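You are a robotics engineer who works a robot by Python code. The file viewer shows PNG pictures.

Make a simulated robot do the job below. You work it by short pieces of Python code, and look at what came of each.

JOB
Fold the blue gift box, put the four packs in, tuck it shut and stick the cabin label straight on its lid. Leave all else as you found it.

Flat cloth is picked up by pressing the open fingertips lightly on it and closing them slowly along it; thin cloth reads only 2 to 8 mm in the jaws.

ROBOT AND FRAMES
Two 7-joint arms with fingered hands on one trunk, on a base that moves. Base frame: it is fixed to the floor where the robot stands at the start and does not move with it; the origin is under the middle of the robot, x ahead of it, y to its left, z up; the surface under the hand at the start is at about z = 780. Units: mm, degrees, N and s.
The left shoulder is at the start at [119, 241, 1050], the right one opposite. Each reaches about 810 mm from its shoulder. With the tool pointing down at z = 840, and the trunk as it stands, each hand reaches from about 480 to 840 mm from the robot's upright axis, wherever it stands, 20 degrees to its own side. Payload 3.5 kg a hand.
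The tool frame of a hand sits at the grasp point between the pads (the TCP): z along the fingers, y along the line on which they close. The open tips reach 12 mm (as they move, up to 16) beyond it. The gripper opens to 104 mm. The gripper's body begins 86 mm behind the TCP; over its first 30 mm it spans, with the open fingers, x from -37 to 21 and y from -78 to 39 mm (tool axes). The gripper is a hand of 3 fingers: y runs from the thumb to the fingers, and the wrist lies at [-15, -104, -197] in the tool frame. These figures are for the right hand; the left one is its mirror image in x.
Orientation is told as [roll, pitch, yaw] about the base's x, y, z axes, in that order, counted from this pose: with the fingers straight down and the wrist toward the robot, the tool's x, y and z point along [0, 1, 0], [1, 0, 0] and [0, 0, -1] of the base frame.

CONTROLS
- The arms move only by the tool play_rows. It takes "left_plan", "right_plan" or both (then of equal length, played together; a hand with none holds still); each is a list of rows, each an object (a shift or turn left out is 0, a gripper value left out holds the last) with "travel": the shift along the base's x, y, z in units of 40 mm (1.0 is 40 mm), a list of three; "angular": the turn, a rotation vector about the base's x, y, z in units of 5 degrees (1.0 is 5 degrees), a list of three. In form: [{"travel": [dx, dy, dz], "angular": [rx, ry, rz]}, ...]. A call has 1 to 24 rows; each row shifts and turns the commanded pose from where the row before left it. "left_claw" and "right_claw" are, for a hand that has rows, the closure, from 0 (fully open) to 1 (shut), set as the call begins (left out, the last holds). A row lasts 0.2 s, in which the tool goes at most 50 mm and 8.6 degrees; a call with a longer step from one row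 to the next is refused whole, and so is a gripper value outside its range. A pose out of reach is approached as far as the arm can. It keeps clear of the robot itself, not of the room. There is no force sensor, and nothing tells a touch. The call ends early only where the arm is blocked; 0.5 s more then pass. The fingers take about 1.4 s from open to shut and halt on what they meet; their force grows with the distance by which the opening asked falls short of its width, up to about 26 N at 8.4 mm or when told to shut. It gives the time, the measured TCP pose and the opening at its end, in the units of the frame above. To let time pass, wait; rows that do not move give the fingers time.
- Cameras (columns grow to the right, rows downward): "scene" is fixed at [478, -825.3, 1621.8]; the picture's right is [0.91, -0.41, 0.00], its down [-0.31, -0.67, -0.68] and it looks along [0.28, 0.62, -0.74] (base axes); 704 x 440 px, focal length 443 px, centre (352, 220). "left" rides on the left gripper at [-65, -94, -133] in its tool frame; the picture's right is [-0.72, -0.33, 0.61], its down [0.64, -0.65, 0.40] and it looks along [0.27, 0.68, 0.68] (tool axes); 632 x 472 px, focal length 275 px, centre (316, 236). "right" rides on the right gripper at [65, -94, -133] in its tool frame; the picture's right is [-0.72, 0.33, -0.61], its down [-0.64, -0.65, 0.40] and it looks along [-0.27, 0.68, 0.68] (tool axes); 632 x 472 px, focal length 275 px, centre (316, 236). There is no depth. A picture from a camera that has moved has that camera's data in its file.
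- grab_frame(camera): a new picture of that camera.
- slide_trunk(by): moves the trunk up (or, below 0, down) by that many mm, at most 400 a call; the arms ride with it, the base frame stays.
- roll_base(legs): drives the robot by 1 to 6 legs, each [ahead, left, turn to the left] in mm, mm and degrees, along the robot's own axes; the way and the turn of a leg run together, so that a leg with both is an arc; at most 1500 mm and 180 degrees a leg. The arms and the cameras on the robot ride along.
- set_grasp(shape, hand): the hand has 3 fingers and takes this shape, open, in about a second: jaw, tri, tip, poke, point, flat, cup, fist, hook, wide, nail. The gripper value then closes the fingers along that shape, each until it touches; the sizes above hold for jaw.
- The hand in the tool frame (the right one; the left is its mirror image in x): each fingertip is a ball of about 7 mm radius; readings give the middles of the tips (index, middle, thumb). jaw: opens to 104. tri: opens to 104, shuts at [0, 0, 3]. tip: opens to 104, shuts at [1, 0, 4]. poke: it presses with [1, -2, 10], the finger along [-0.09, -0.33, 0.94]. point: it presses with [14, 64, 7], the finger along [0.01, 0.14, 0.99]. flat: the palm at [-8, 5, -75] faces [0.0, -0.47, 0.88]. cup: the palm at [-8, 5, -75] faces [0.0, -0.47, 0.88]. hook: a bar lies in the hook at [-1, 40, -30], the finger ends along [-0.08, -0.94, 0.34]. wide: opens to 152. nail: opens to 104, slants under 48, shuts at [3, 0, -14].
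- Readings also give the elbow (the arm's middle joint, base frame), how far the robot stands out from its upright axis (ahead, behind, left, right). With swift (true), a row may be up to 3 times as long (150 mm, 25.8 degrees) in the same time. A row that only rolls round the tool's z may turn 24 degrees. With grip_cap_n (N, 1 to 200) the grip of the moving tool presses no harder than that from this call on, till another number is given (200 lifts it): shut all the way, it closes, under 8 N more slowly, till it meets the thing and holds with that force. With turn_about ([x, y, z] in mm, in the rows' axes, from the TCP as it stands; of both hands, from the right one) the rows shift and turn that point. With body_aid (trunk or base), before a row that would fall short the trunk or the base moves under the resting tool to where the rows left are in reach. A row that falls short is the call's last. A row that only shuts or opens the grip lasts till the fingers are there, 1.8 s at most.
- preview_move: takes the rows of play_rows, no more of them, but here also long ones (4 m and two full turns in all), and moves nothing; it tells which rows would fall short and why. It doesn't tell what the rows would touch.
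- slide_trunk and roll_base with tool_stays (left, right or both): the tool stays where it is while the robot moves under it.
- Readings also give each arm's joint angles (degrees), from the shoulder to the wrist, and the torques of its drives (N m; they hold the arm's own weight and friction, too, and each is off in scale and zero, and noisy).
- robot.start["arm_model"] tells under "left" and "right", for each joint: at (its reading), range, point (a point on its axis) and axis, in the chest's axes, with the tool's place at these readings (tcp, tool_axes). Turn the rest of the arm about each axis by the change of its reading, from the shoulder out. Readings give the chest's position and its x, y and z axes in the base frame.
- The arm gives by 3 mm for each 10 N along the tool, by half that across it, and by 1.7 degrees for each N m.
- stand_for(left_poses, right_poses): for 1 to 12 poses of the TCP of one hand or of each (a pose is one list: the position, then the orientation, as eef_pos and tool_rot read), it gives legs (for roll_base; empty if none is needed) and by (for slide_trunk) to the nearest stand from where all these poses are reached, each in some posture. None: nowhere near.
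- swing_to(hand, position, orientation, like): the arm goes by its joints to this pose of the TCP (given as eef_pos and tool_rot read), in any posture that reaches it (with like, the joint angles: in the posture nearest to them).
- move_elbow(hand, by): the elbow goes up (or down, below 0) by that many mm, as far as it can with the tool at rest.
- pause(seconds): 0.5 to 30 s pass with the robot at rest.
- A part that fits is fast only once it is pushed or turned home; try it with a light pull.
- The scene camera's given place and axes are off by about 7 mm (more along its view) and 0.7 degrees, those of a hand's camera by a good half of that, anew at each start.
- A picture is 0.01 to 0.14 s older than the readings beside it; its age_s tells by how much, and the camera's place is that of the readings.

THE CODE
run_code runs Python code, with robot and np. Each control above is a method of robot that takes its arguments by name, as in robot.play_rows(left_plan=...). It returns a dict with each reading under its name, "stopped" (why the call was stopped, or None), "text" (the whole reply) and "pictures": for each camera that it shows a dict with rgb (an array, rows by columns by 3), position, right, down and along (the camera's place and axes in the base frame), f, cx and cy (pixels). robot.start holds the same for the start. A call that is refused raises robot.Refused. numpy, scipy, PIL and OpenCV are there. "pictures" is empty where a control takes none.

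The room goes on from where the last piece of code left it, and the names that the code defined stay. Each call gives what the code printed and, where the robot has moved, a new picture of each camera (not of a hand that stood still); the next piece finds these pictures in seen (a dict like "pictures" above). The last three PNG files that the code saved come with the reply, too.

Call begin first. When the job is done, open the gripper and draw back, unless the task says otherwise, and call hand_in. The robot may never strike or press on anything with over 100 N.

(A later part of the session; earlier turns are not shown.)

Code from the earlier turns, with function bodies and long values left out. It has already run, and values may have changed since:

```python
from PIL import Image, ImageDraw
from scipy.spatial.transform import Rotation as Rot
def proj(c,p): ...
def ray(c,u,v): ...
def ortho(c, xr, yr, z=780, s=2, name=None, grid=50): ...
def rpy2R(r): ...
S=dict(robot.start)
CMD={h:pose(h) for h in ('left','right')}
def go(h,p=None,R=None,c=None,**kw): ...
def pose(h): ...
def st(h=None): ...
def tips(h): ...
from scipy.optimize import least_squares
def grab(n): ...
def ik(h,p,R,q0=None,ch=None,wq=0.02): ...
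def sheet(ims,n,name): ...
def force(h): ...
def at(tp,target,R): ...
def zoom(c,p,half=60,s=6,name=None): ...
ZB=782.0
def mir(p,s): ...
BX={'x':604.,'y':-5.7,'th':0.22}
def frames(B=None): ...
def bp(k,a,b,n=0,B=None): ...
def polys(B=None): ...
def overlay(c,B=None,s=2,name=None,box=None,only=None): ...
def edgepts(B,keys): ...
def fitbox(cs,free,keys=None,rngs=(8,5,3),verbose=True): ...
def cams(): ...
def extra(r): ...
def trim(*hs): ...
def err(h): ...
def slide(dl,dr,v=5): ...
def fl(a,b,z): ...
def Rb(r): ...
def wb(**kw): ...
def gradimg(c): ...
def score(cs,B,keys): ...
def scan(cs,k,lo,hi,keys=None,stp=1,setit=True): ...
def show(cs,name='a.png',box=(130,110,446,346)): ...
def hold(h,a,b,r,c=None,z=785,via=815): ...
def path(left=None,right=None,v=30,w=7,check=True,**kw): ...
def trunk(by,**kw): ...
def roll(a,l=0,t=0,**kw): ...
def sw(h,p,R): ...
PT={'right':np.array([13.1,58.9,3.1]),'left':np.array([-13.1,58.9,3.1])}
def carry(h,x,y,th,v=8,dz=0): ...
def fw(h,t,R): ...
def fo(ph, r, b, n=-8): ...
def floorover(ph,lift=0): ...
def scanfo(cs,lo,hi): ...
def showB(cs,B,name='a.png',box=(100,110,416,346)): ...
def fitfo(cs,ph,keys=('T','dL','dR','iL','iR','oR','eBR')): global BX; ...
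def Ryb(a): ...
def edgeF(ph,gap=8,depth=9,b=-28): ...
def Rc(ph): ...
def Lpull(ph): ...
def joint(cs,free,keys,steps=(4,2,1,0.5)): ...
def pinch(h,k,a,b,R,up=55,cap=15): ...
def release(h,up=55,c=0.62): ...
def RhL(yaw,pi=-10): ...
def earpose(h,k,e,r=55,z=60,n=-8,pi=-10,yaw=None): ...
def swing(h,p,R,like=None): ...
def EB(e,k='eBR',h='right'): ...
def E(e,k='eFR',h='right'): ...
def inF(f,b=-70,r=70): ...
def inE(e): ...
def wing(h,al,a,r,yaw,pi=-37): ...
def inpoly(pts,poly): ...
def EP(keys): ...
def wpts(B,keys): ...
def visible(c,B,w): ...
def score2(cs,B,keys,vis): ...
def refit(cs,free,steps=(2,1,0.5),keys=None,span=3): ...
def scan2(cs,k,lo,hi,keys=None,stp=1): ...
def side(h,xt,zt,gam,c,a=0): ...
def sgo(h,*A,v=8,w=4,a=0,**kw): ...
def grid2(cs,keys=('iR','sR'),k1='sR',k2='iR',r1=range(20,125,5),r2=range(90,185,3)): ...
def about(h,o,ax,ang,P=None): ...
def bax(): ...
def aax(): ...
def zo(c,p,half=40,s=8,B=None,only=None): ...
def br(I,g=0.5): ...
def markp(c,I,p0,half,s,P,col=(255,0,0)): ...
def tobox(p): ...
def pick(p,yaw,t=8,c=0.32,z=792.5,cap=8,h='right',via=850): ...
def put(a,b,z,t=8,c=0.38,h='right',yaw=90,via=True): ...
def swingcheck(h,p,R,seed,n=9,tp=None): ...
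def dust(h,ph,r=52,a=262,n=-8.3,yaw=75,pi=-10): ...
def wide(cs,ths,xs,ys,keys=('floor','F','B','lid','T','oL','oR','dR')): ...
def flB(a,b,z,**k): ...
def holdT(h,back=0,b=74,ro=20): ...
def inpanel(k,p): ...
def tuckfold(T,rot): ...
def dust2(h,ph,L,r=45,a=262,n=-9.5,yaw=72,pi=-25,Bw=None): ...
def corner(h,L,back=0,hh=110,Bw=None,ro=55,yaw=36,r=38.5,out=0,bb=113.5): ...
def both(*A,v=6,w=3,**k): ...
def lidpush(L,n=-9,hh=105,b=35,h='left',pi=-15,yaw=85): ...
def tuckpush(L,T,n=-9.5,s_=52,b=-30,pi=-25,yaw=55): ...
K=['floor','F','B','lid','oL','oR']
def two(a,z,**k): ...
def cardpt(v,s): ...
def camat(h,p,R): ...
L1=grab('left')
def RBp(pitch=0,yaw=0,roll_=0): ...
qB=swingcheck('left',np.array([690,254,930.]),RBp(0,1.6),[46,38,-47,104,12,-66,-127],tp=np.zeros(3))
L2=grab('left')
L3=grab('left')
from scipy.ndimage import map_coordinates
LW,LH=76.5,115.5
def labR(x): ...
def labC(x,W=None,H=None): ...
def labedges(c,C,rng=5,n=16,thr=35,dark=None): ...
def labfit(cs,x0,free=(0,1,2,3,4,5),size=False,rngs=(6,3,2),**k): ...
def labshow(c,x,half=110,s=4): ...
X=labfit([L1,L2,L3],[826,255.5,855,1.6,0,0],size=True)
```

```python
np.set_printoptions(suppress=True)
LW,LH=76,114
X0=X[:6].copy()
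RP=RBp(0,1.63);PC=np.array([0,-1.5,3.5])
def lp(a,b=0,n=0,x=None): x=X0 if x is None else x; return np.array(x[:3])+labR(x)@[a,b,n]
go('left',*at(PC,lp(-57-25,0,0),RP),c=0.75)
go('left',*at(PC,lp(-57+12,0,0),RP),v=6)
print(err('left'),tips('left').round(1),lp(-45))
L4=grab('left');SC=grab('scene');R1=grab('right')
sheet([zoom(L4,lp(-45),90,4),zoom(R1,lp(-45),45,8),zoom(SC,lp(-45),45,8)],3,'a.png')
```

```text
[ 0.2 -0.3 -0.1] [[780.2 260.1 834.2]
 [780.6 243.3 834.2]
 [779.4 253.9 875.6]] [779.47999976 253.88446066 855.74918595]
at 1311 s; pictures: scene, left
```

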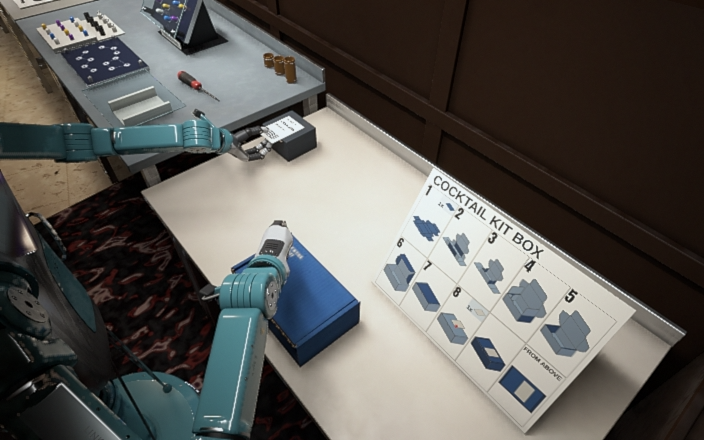

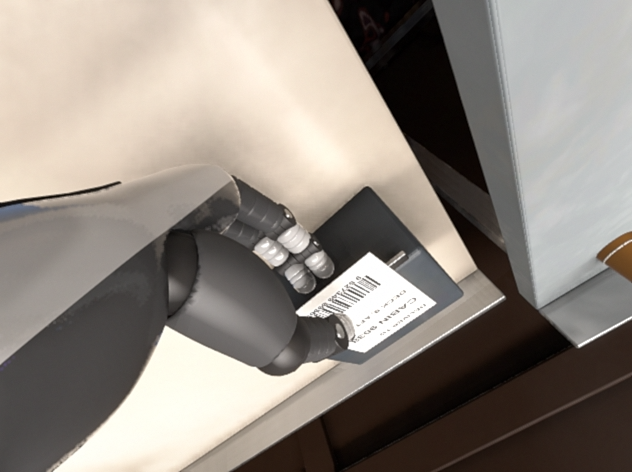

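View a.png

```text
The path a.png is not an absolute path, it should start with `/`. Maybe you meant /a.png?
```

```python
p,R=CMD['left'];go('left',p+[0,0,0.8],R,c=0.9,v=5)
print(err('left'),tips('left').round(1))
L4=grab('left');SC=grab('scene');R1=grab('right')
sheet([zoom(L4,lp(-45),90,4),zoom(R1,lp(-45),45,8),zoom(SC,lp(-45),45,8)],3,'d.png')
```

```text
[-0.2 -1.   0.1] [[778.1 258.7 845.3]
 [780.7 242.6 843.9]
 [777.4 253.  866.6]]
at 1313 s; pictures: scene, left
```

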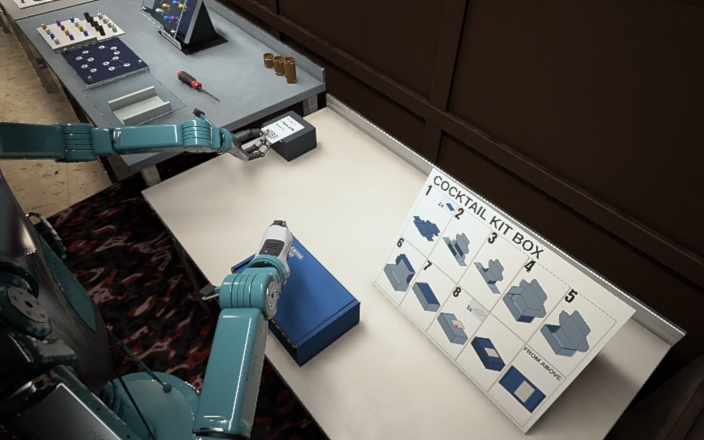

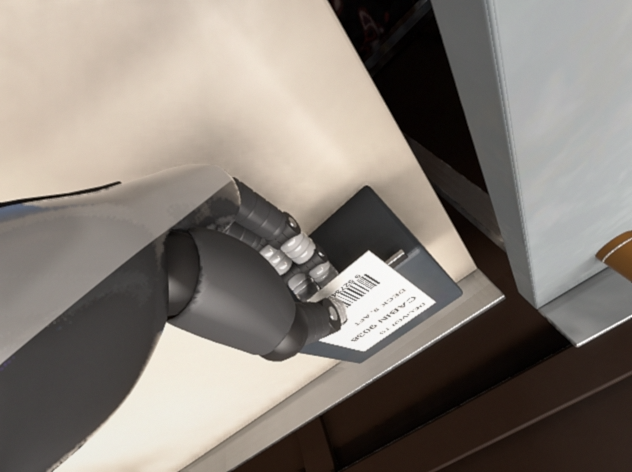

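```python
sheet([zoom(L4,lp(-45),75,4),zoom(R1,lp(-45),37.5,8) if False else zoom(R1,lp(-45),50,6),zoom(SC,lp(-45),50,6)],3,'d.png')
```

```text
at 1313 s; pictures: d.png
```

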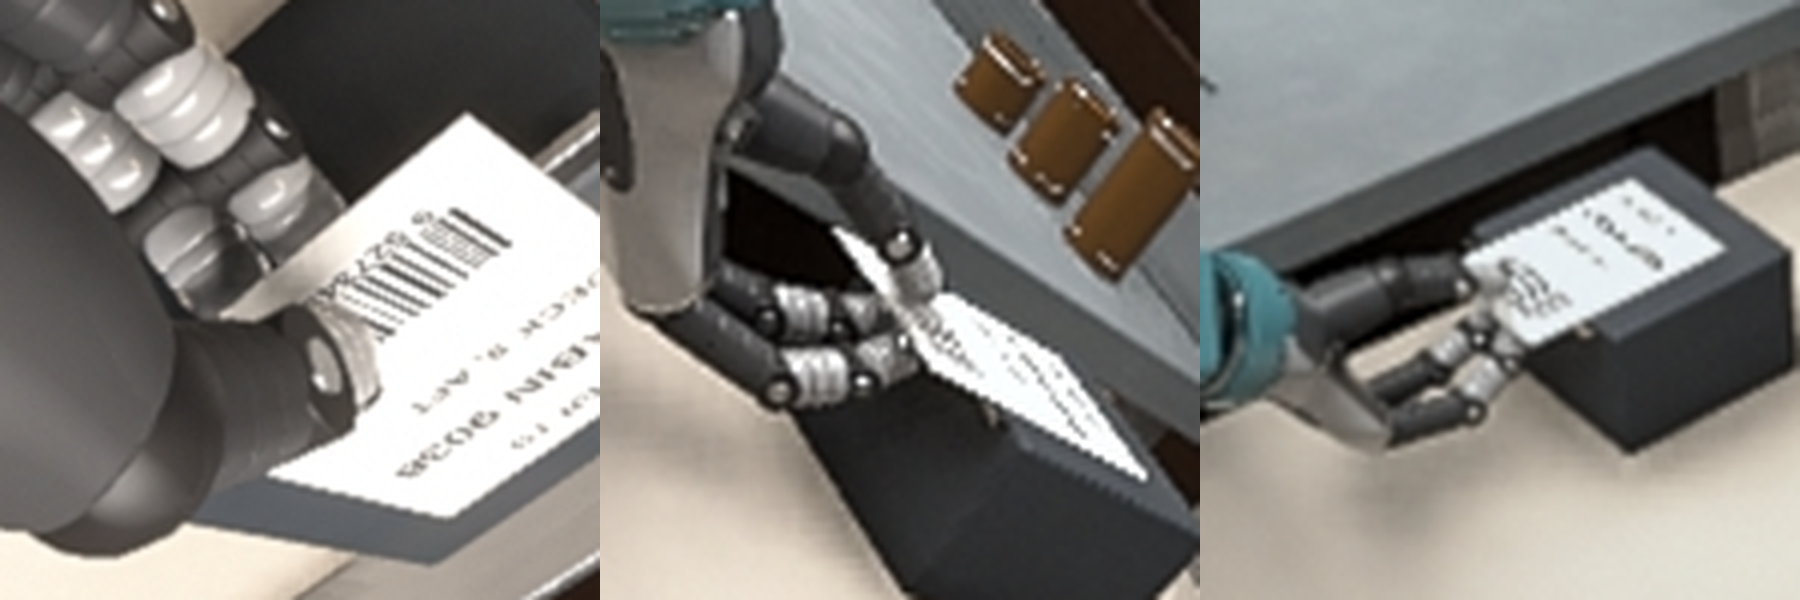

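```python
p,R=CMD['left'];go('left',p+[1.5,0,0],R,v=5)
go('left',c=1.0,grip_cap_n=12)
robot.pause(seconds=0.5)
print(err('left'),tips('left').round(1),S['left_opening'])
L4=grab('left');SC=grab('scene');R1=grab('right')
x=labfit([L4,R1],X0,thr=30)
sheet([labshow(L4,x,75,4),zoom(R1,lp(-45),50,6),zoom(SC,lp(-45),50,6)],3,'d.png')
```

```text
[ 0.4 -0.5 -0.7] [[781.2 259.7 850.5]
 [781.8 243.  847.5]
 [780.5 253.4 861.6]] 0.2
fit [825.44 254.38 858.31   0.89  -4.45   1.11  76.   114.  ] med res 0.31 [44, 61]
at 1315 s; pictures: scene, left, d.png
```

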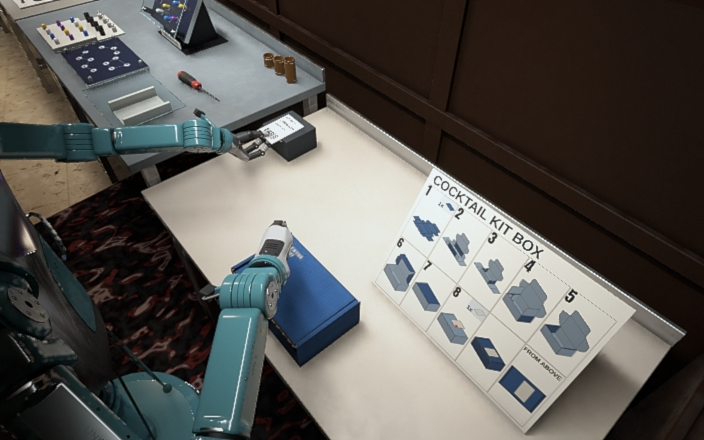

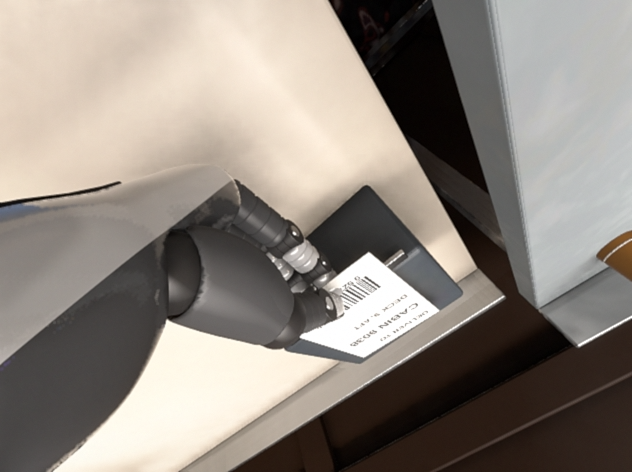

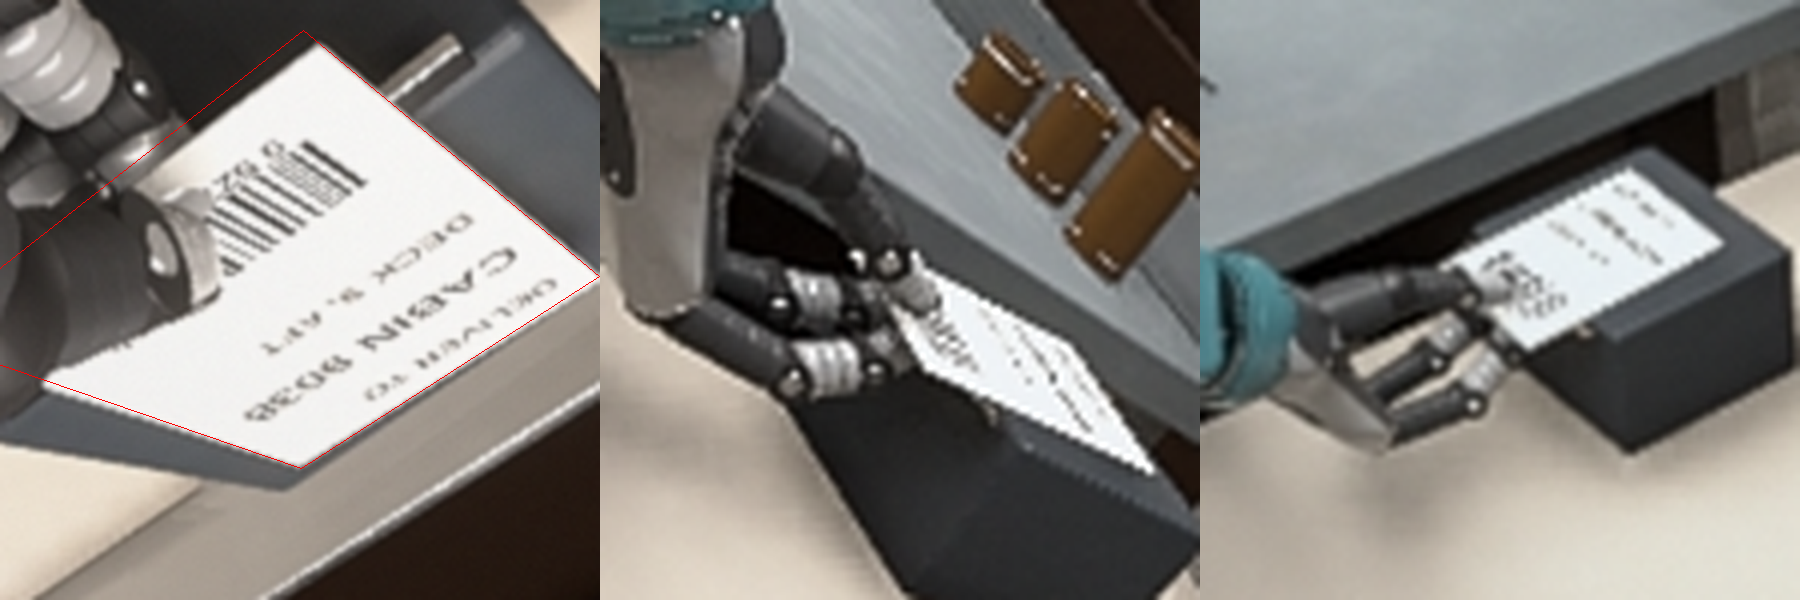

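```python
p,R=CMD['left'];go('left',p+[-3,0,8],R,v=2)
print(err('left'))
go('left',p+[-10,0,40],R,v=8)
print(err('left'),tips('left').round(1),S['left_opening'])
L4=grab('left');SC=grab('scene');R1=grab('right')
x0=x[:6].copy();x0[:3]+=[-10,0,40]
x=labfit([L4,R1],x0,thr=30)
sheet([labshow(L4,x,75,4),labshow(R1,x,50,6),labshow(SC,x,50,6)],3,'d.png')
```

```text
[-0.1  0.4  1.4]
[-0.2 -1.2  0.4] [[770.7 259.  891.6]
 [770.6 241.5 890.5]
 [769.5 252.  902.1]] 0.2
fit [819.63 253.88 897.06   0.91  -4.35   2.01  76.   114.  ] med res 0.23 [47, 59]
at 1317 s; pictures: scene, left, d.png
```

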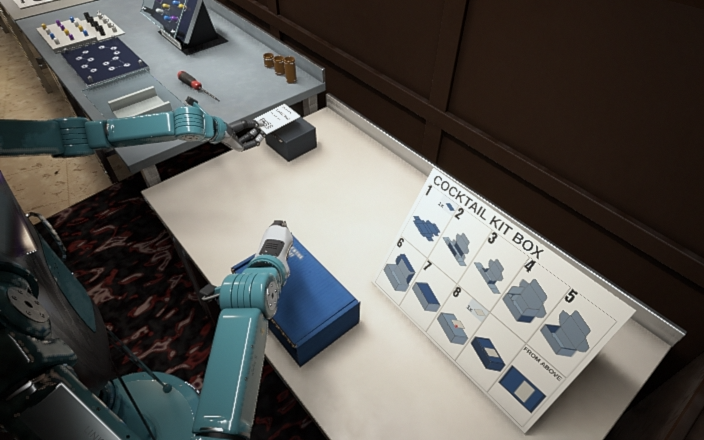

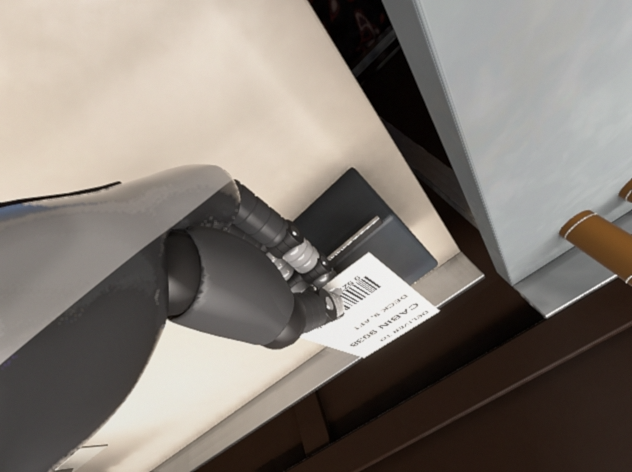

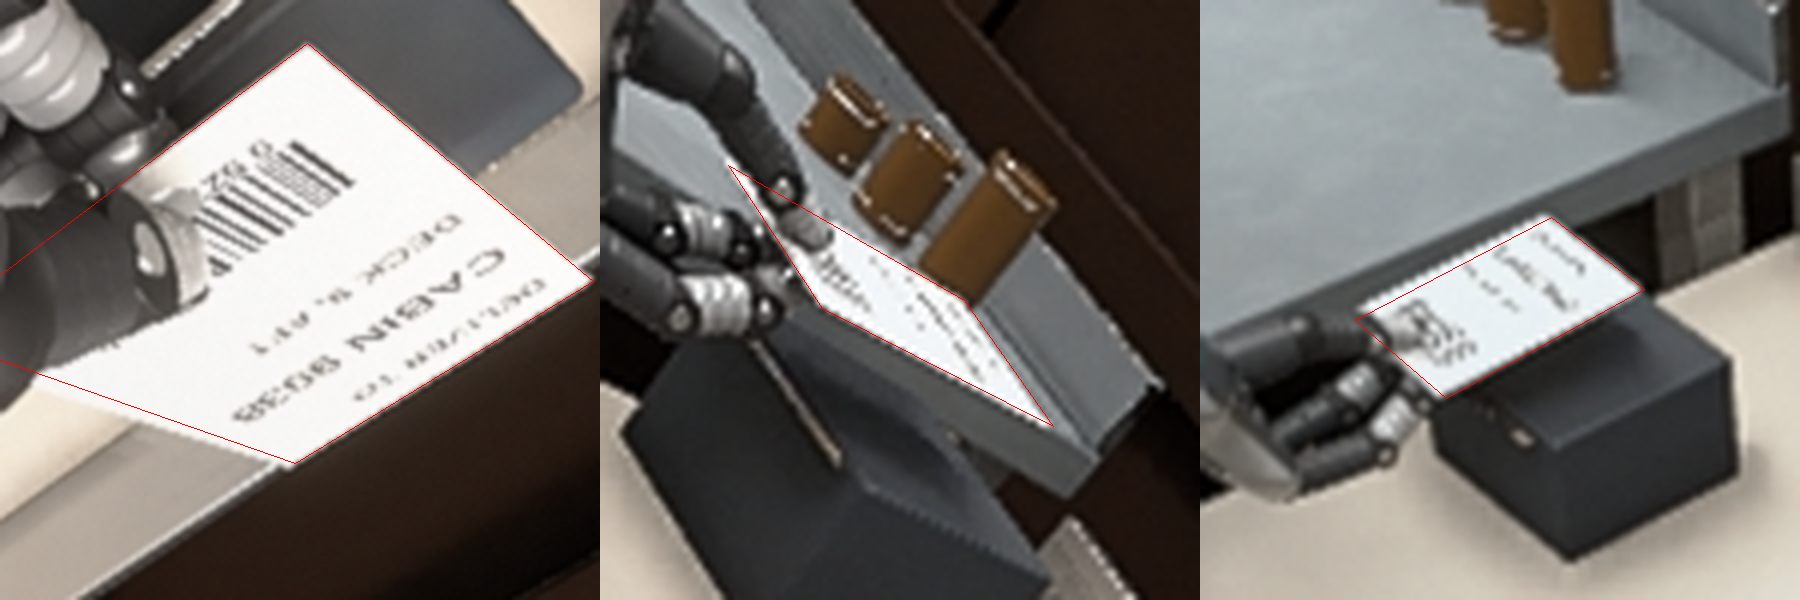

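```python
def tool_of(x,h='left'):
    p,R=pose(h);return R.T@(np.array(x[:3])-p),R.T@labR(x)
def lab_from(T,P=None,h='left'):
    p,R=P or pose(h);return np.array(list(p+R@T[0])+list(Rot.from_matrix(R@T[1]).as_euler('ZYX',degrees=True)))
TL=tool_of(x)
go('left',[680,200,945],RBp(8,0),v=15)
roll(-155,0,0)
roll(0,-230,0)
st()
L4=grab('left');SC=grab('scene');R1=grab('right')
x=lab_from(TL);print(x.round(1))
sheet([labshow(L4,x,75,4),labshow(R1,x,50,6),labshow(SC,x,50,6)],3,'d.png')
```

```text
base [-98.   5.   0.] 0.5 chest [ -40.    4. 1161.]
 base [ -99. -220.    0.] 0.3 chest [ -39. -224. 1160.]
left pos [526.4 -31.  943.1] rpy [ -0.3  81.9 179.7] err [0. 0. 0.] 0.0 open 0.2 q [56.2, 33.5, -50.5, 110.3, 22.2, -84.5, -127.3] elb [181. 165. 989.]
right pos [ 384.4 -433.   940.1] rpy [  0.  -24.8  39.5] err [0. 0. 0.] 0.0 open 95.9 q [26.6, 67.5, -25.0, 129.4, 59.3, -37.3, 11.1] elb [  44. -736. 1045.]
[578.4 -31.1 937.4  -0.6   3.7   2. ]
at 1323 s; pictures: scene, right, left, d.png
```

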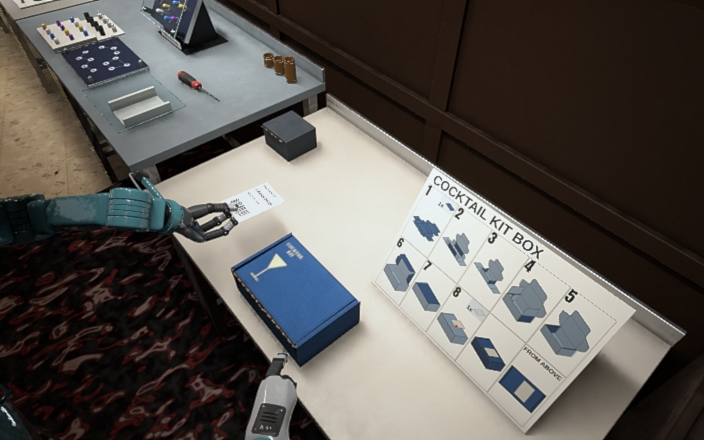

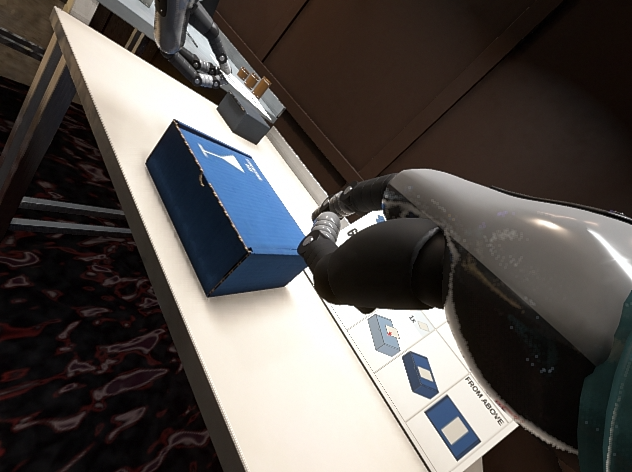

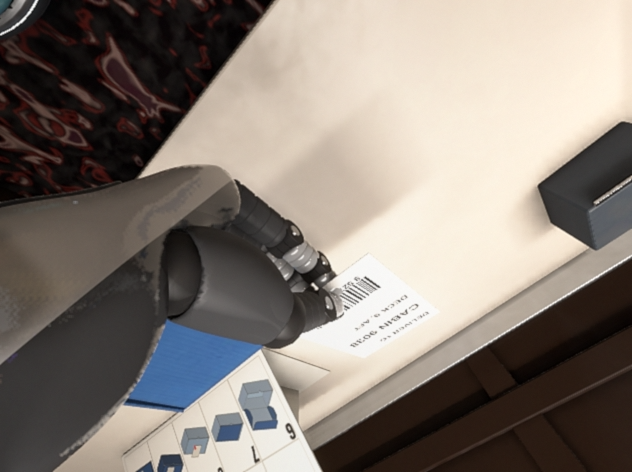

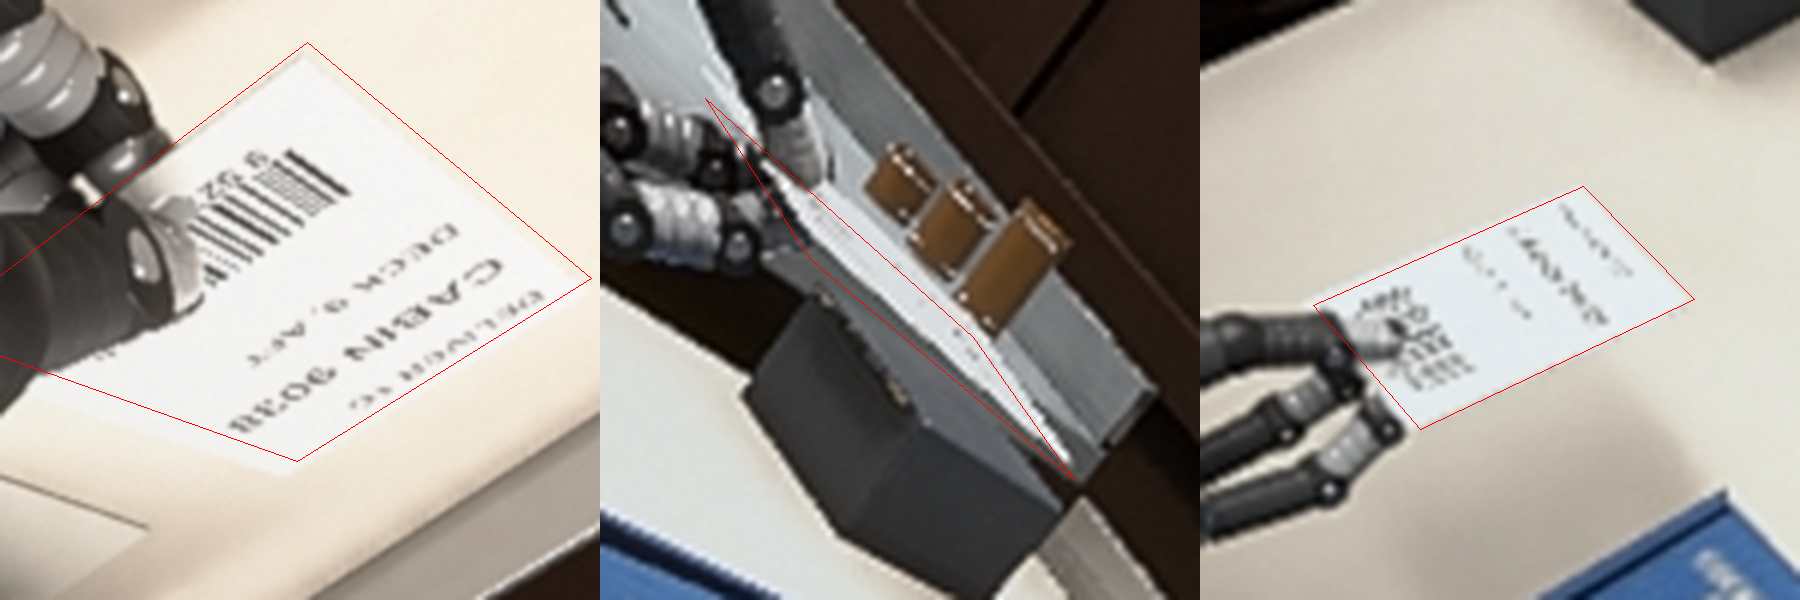

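```python
def hand_for(xl,T):
    R=labR(xl)@T[1].T;return np.array(xl[:3])-R@T[0],R
xt=np.array([541,-240,ZB+84+14+40,0,12,0])
P=hand_for(xt,TL);print(P[0].round(),sw('left',*P),ik('left',*P))
path(left=[(np.array([505,-130,945.]),RBp(12,0)),P],v=15,w=4)
st('left');print(tips('left').round(1))
cs=cams()
x=labfit([cs[1]],lab_from(TL),thr=30)
x2=labfit(cs,lab_from(TL),thr=30)
sheet([labshow(cs[1],x,75,4),labshow(cs[2],x,75,4),labshow(cs[0],x,50,6)],3,'d.png')
showB(cs,BX,'a.png',box=(130,130,446,366))
```

```text
[ 490. -240.  933.] (448, array([ 331., -253., 1089.])) (array([  63.57100445,   -0.68883189,  -60.52463639,   90.89130716,
         15.48969868,  -98.96728528, -116.13910197]), np.float64(0.008983654586477622))
left pos [ 490.6 -242.5  934.3] rpy [   6.    73.4 -173.3] err [ 0.3 -2.1  1.2] 0.2 open 0.2 q [64.0, -0.6, -60.9, 90.9, 16.0, -99.1, -115.9] elb [232. -12. 992.]
[[ 492.8 -236.3  929.5]
 [ 492.3 -253.8  929.1]
 [ 494.5 -243.   940.1]]
fit [ 535.56 -241.98  925.51   -0.85   12.91    0.71   76.    114.  ] med res 0.05 [41]
fit [ 537.35 -242.55  924.08   -0.95   12.76    0.05   76.    114.  ] med res 0.28 [55, 41, 22]
at 1327 s; pictures: scene, left, d.png, a.png
```

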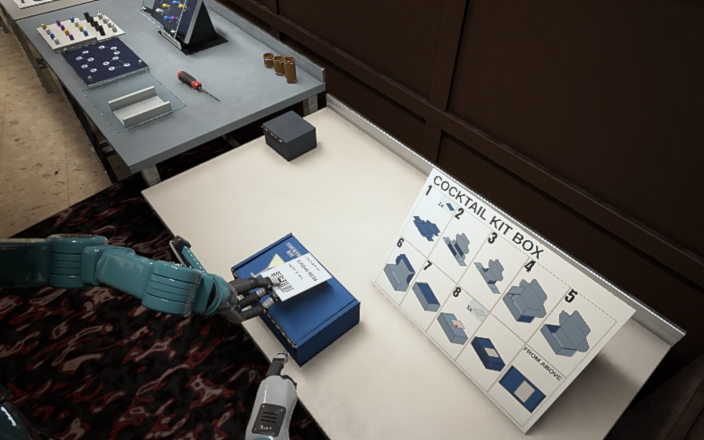

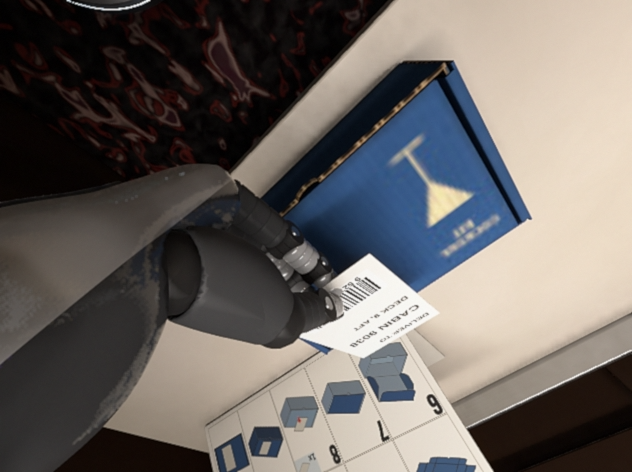

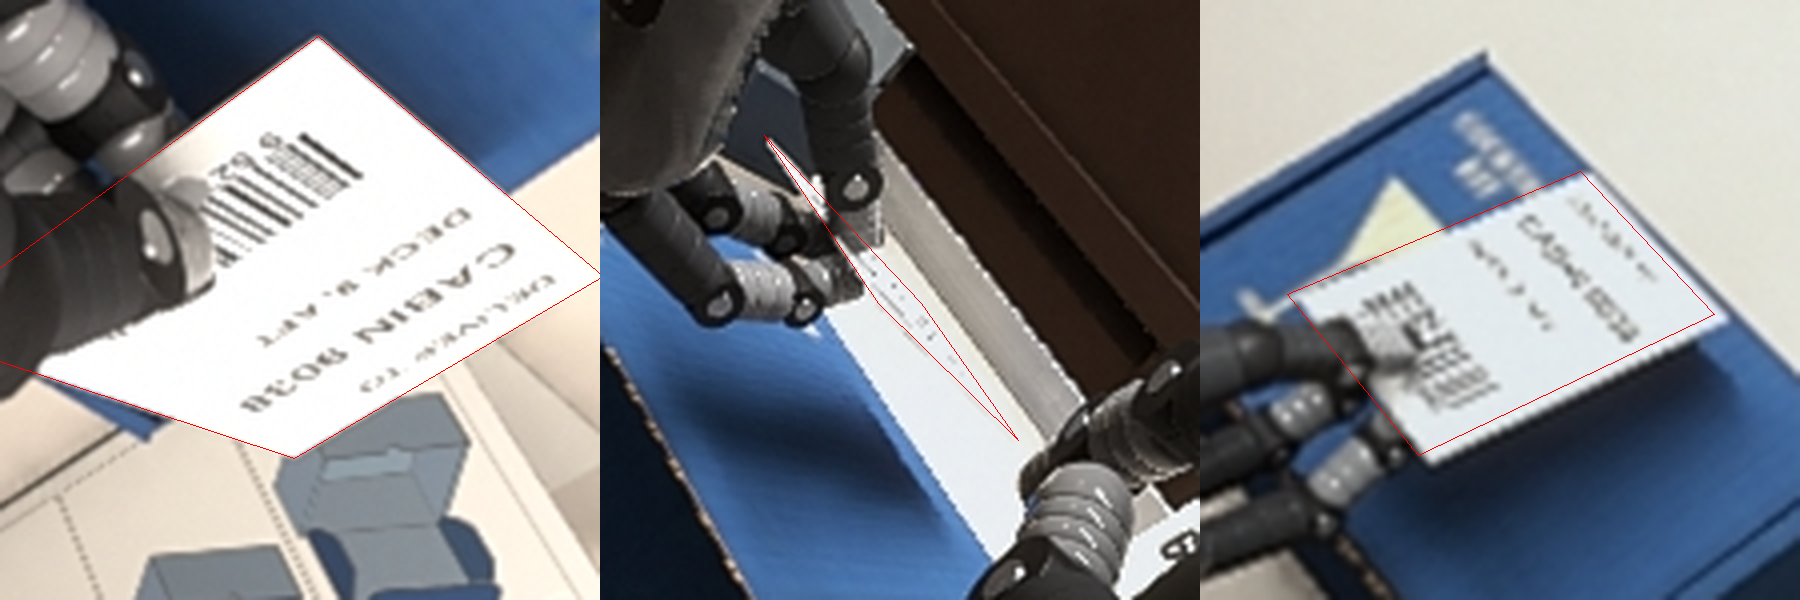

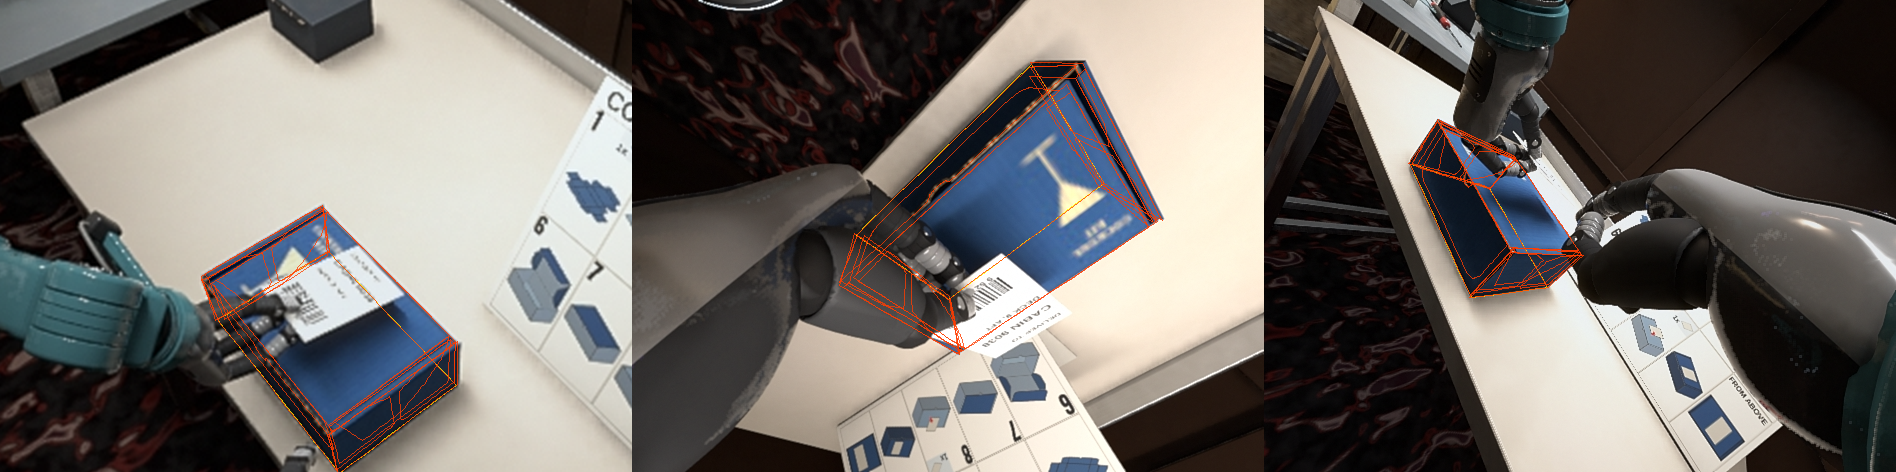

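```python
TL=tool_of(x)
c=cs[2];m=proj(c,x[:3]);x0=int(m[0]-75);y0=int(m[1]-75)
def onv(c,px,py,v):
    o,d=ray(c,px,py);return o+d*(v-o[1])/d[1]
pL,RL_=pose('left')
J={}
for nm,(a,b) in dict(pip=(122,305),dip=(205,310),pipb=(110,325),dipb=(205,325),tipb=(255,300)).items():
    w=onv(c,x0+a/4,y0+b/4,-260);J[nm]=RL_.T@(w-pL);print(nm,w.round(1),J[nm].round(1))
Bs=dict(BX)
for cc,nm in (([cs[1]],'left'),([cs[2]],'right'),([cs[0]],'scene'),(cs,'all')):
    BX.update(Bs);print(nm,end=' ');refit(cc,['x','y','th'],steps=(1,0.5),keys=K)
def zlid(a): return ZB+84.5-(76.5-a)*np.tan(np.radians(2.2))
def labpose(pitch,dz=0,a=58,b=-20):
    e=flB(a,b,zlid(a)+dz);R=labR([0,0,0,BX['th'],pitch,0]);return np.array(list(e-R@[57,0,0])+[BX['th'],pitch,0])
for pi in (8,10,12,15,18,22):
    P=hand_for(labpose(pi),TL);print(pi,{k:tobox(P[0]+P[1]@J[k])[[0,2]].tolist() for k in('pipb','dipb','tipb')},ik('left',*P)[0].round())
Image.fromarray(cs[2]['rgb']).crop((160,60,340,240)).resize((900,900),Image.LANCZOS).save('a.png')
```

```text
pip [ 454.  -260.   909.4] [ 16.1  34.8 -28.1]
dip [ 480.3 -260.   917.8] [16.8 19.4 -5.3]
pipb [ 455.3 -260.   902.2] [ 16.   41.3 -24.8]
dipb [ 484.5 -260.   913.2] [16.8 22.5  0. ]
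tipb [ 493.9 -260.   927.3] [17.3  6.4  5. ]
left {'x': 539.0, 'y': -218.0, 'th': -0.4}
right {'x': 538.5, 'y': -220.0, 'th': 0.0}
scene {'x': 541.0, 'y': -221.5, 'th': 0.0}
all {'x': 538.5, 'y': -219.5, 'th': 0.2}
8 {'pipb': [-76.1, 61.9], 'dipb': [-47.9, 75.3], 'tipb': [-39.8, 90.2]} [  58.    1.  -66.   88.    8.  -89. -111.]
10 {'pipb': [-76.7, 66.6], 'dipb': [-48.2, 79.0], 'tipb': [-39.5, 93.6]} [  59.    1.  -65.   87.   10.  -90. -112.]
12 {'pipb': [-77.3, 71.3], 'dipb': [-48.3, 82.8], 'tipb': [-39.1, 97.0]} [  60.   -0.  -64.   86.   12.  -92. -113.]
15 {'pipb': [-77.7, 78.4], 'dipb': [-48.2, 88.3], 'tipb': [-38.3, 102.0]} [  61.   -1.  -62.   85.   15.  -94. -115.]
18 {'pipb': [-77.8, 85.5], 'dipb': [-47.8, 93.9], 'tipb': [-37.2, 107.0]} [  63.   -2.  -60.   83.   18.  -95. -117.]
22 {'pipb': [-77.4, 95.0], 'dipb': [-46.8, 101.2], 'tipb': [-35.4, 113.6]} [  65.   -3.  -57.   80.   22.  -98. -119.]
at 1327 s; pictures: a.png
```

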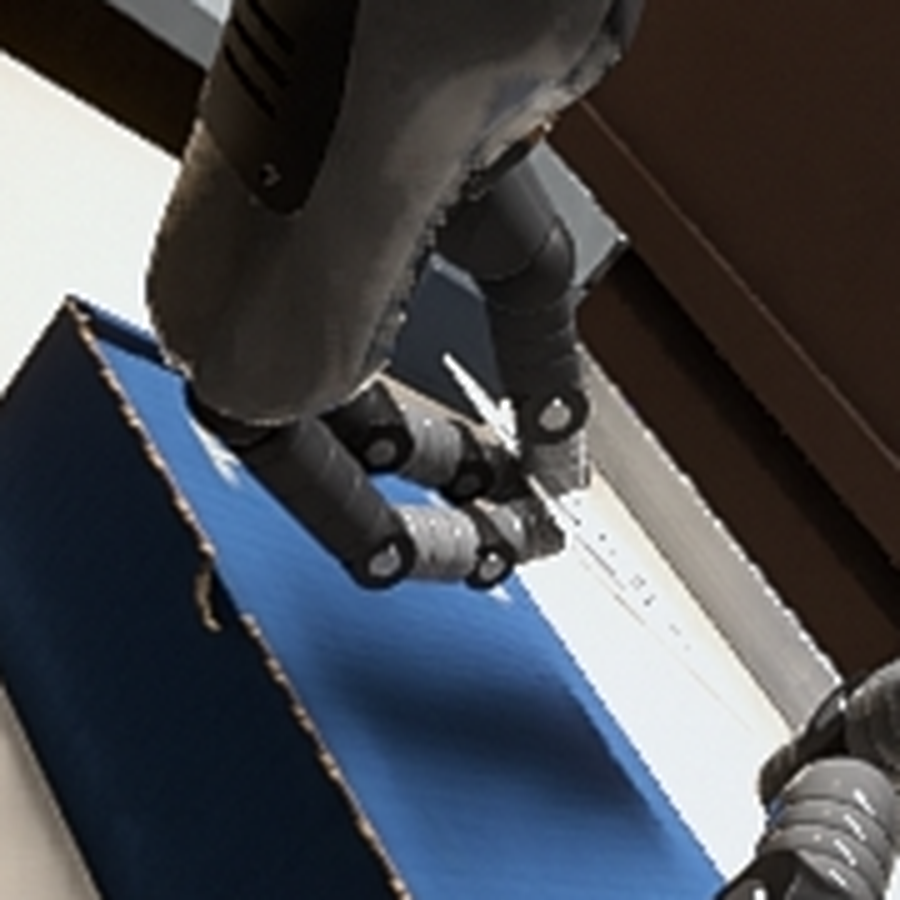

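```python
BX.update(x=539,y=-219.2,th=-0.1)
RH=Rb([0,-10,62])
def rtip(a,b,z,R=None): return at(PT['right'],flB(a,b,z),RH if R is None else R)
r1=rtip(50,-100,ZB+150);print(sw('right',*r1),sw('right',*rtip(50,-20,ZB+92)))
e=err('left')
P=hand_for(labpose(22,dz=8),TL)
go('left',P[0]+[0,0,15]-e,P[1],v=10,w=3)
go('left',P[0]-e,P[1],v=4)
go('right',*r1,v=20)
st()
cs=cams()
x=labfit([cs[1]],lab_from(TL),thr=30);print('want',labpose(22,dz=8).round(1));print(tobox(labC(x)))
x2=labfit(cs,lab_from(TL),thr=30);print(tobox(labC(x2)))
sheet([labshow(cs[1],x,75,4),labshow(cs[2],x,100,3),labshow(cs[0],x,50,6)],3,'d.png')
```

```text
(544, array([ 521., -507., 1098.])) (553, array([ 521., -427., 1040.]))
left pos [ 500.9 -239.6  910.6] rpy [   5.6   64.4 -172.8] err [ 0.  -1.4  0.9] 0.4 open 0.2 q [68.1, -1.1, -61.1, 81.8, 27.1, -96.8, -115.7] elb [ 243.  -14. 1012.]
right pos [ 569.2 -376.7  922.4] rpy [ -0.2 -10.1  62. ] err [-2.7  3.   0.2] 0.2 open 95.9 q [74.7, 23.9, -44.4, 55.0, 84.1, -68.4, -47.5] elb [ 248. -568. 1056.]
fit [ 544.58 -238.72  895.35    0.78   20.98    1.16   76.    114.  ] med res 0.03 [50]
want [ 544.1 -239.2  895.1   -0.1   22.     0. ]
[[-47.9  17.7 134.5]
 [ 58.5  19.3  93.7]
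 [ 59.1 -56.7  92.2]
 [-47.3 -58.3 133. ]]
fit [ 548.32 -238.64  894.08    0.73   20.95    1.45   76.    114.  ] med res 0.33 [60, 45, 54]
[[-44.1  17.8 133.4]
 [ 62.4  19.3  92.6]
 [ 62.8 -56.6  90.8]
 [-43.7 -58.2 131.6]]
at 1333 s; pictures: scene, right, left, d.png
```

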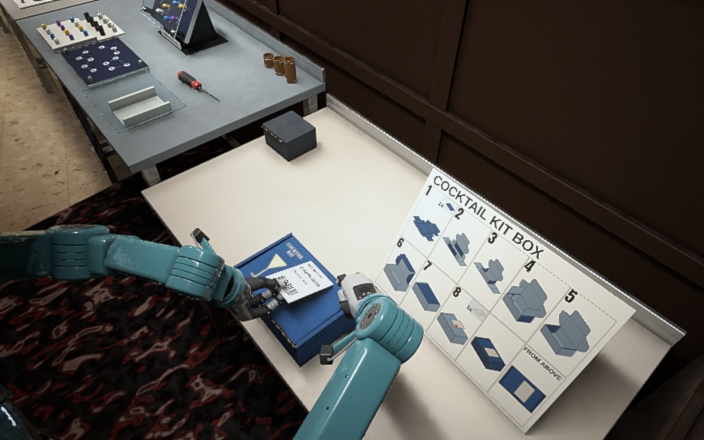

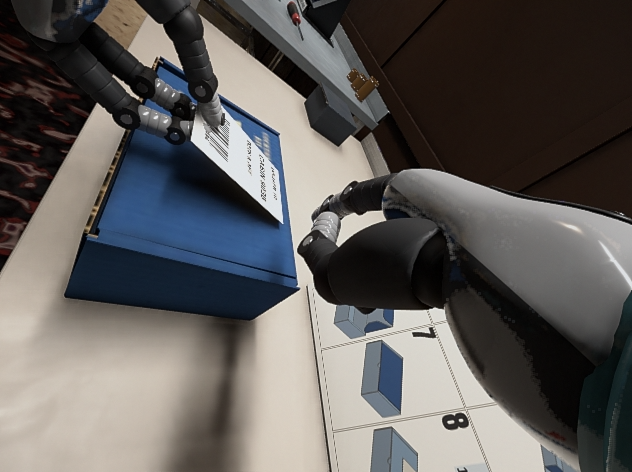

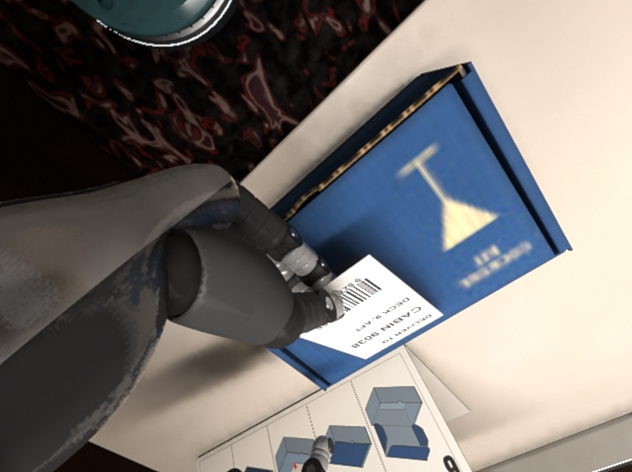

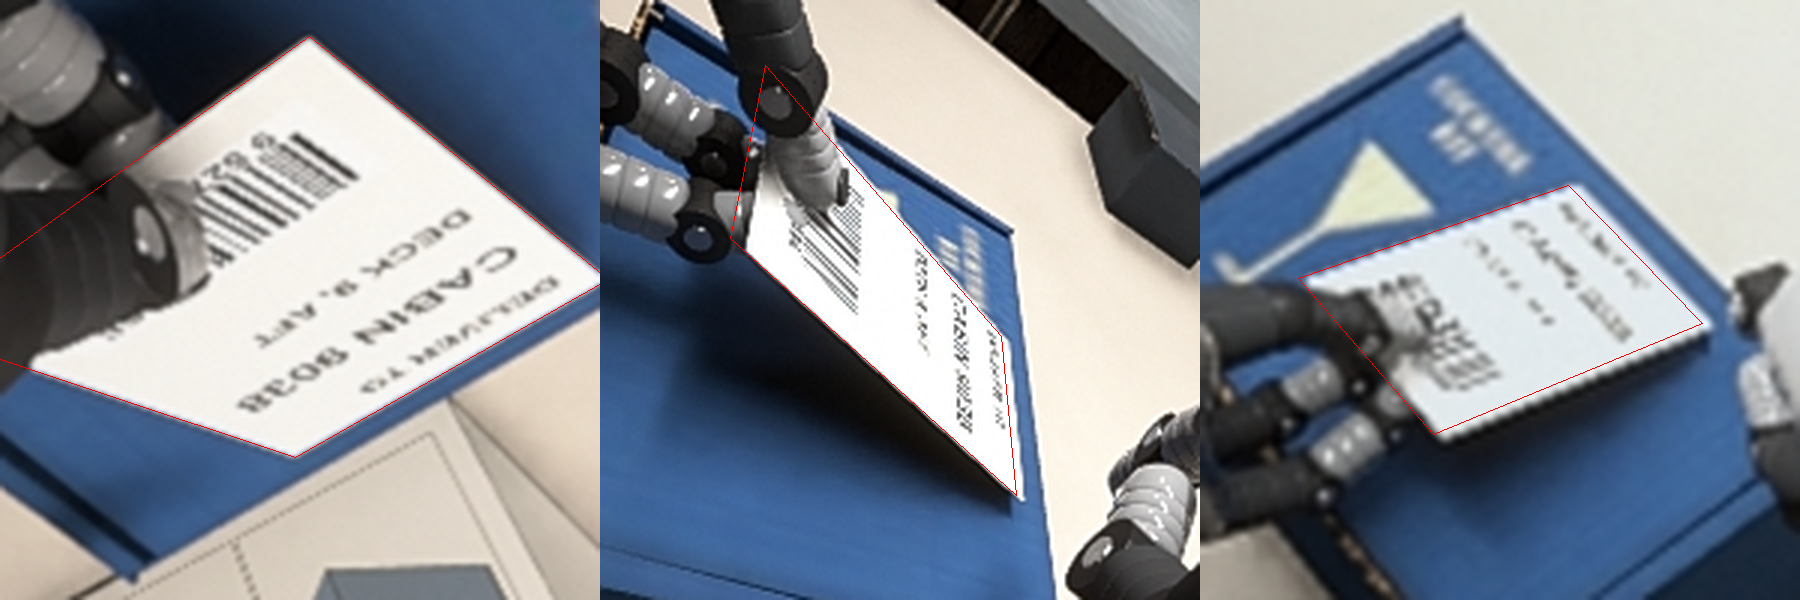

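```python
x3=labfit(cs[1:],x[:6],thr=30,size=True);print(tobox(labC(x3,x3[6],x3[7])))
x4=labfit(cs[2:],x2[:6],thr=30);print(tobox(labC(x4)))
Bs=dict(BX)
for cc,nm in (([cs[1]],'left'),([cs[2]],'right'),([cs[0]],'scene'),(cs[1:],'both')):
    BX.update(Bs);print(nm,end=' ');refit(cc,['x','y','th'],steps=(1,0.5),keys=K)
BX.update(Bs)
sheet([ortho(c,(450,630),(-350,-90),z=ZB+84,s=3.5,grid=20) for c in (cs[1],cs[2])],2,'a.png')
sheet([ortho(c,(450,630),(-350,-90),z=ZB+92,s=3.5,grid=20) for c in (cs[1],cs[2])],2,'b.png')
```

```text
fit [ 544.26 -238.66  895.82    0.75   21.17    1.67   76.34  114.8 ] med res 0.12 [50, 51]
[[-48.4  17.9 135.6]
 [ 58.7  19.5  94.1]
 [ 59.  -56.8  92.1]
 [-48.1 -58.4 133.5]]
fit [ 547.38 -241.96  896.51    1.13   21.38    1.56   76.    114.  ] med res 0.11 [55]
[[-45.1  14.1 136.3]
 [ 61.   16.4  94.7]
 [ 61.9 -59.6  92.8]
 [-44.2 -61.9 134.3]]
left {'x': 538.5, 'y': -219.2, 'th': -0.1}
right {'x': 541.0, 'y': -220.7, 'th': 0.1}
scene {'x': 541.5, 'y': -220.7, 'th': -0.3}
both {'x': 540.0, 'y': -219.7, 'th': 0.3}
at 1333 s; pictures: a.png, b.png
```

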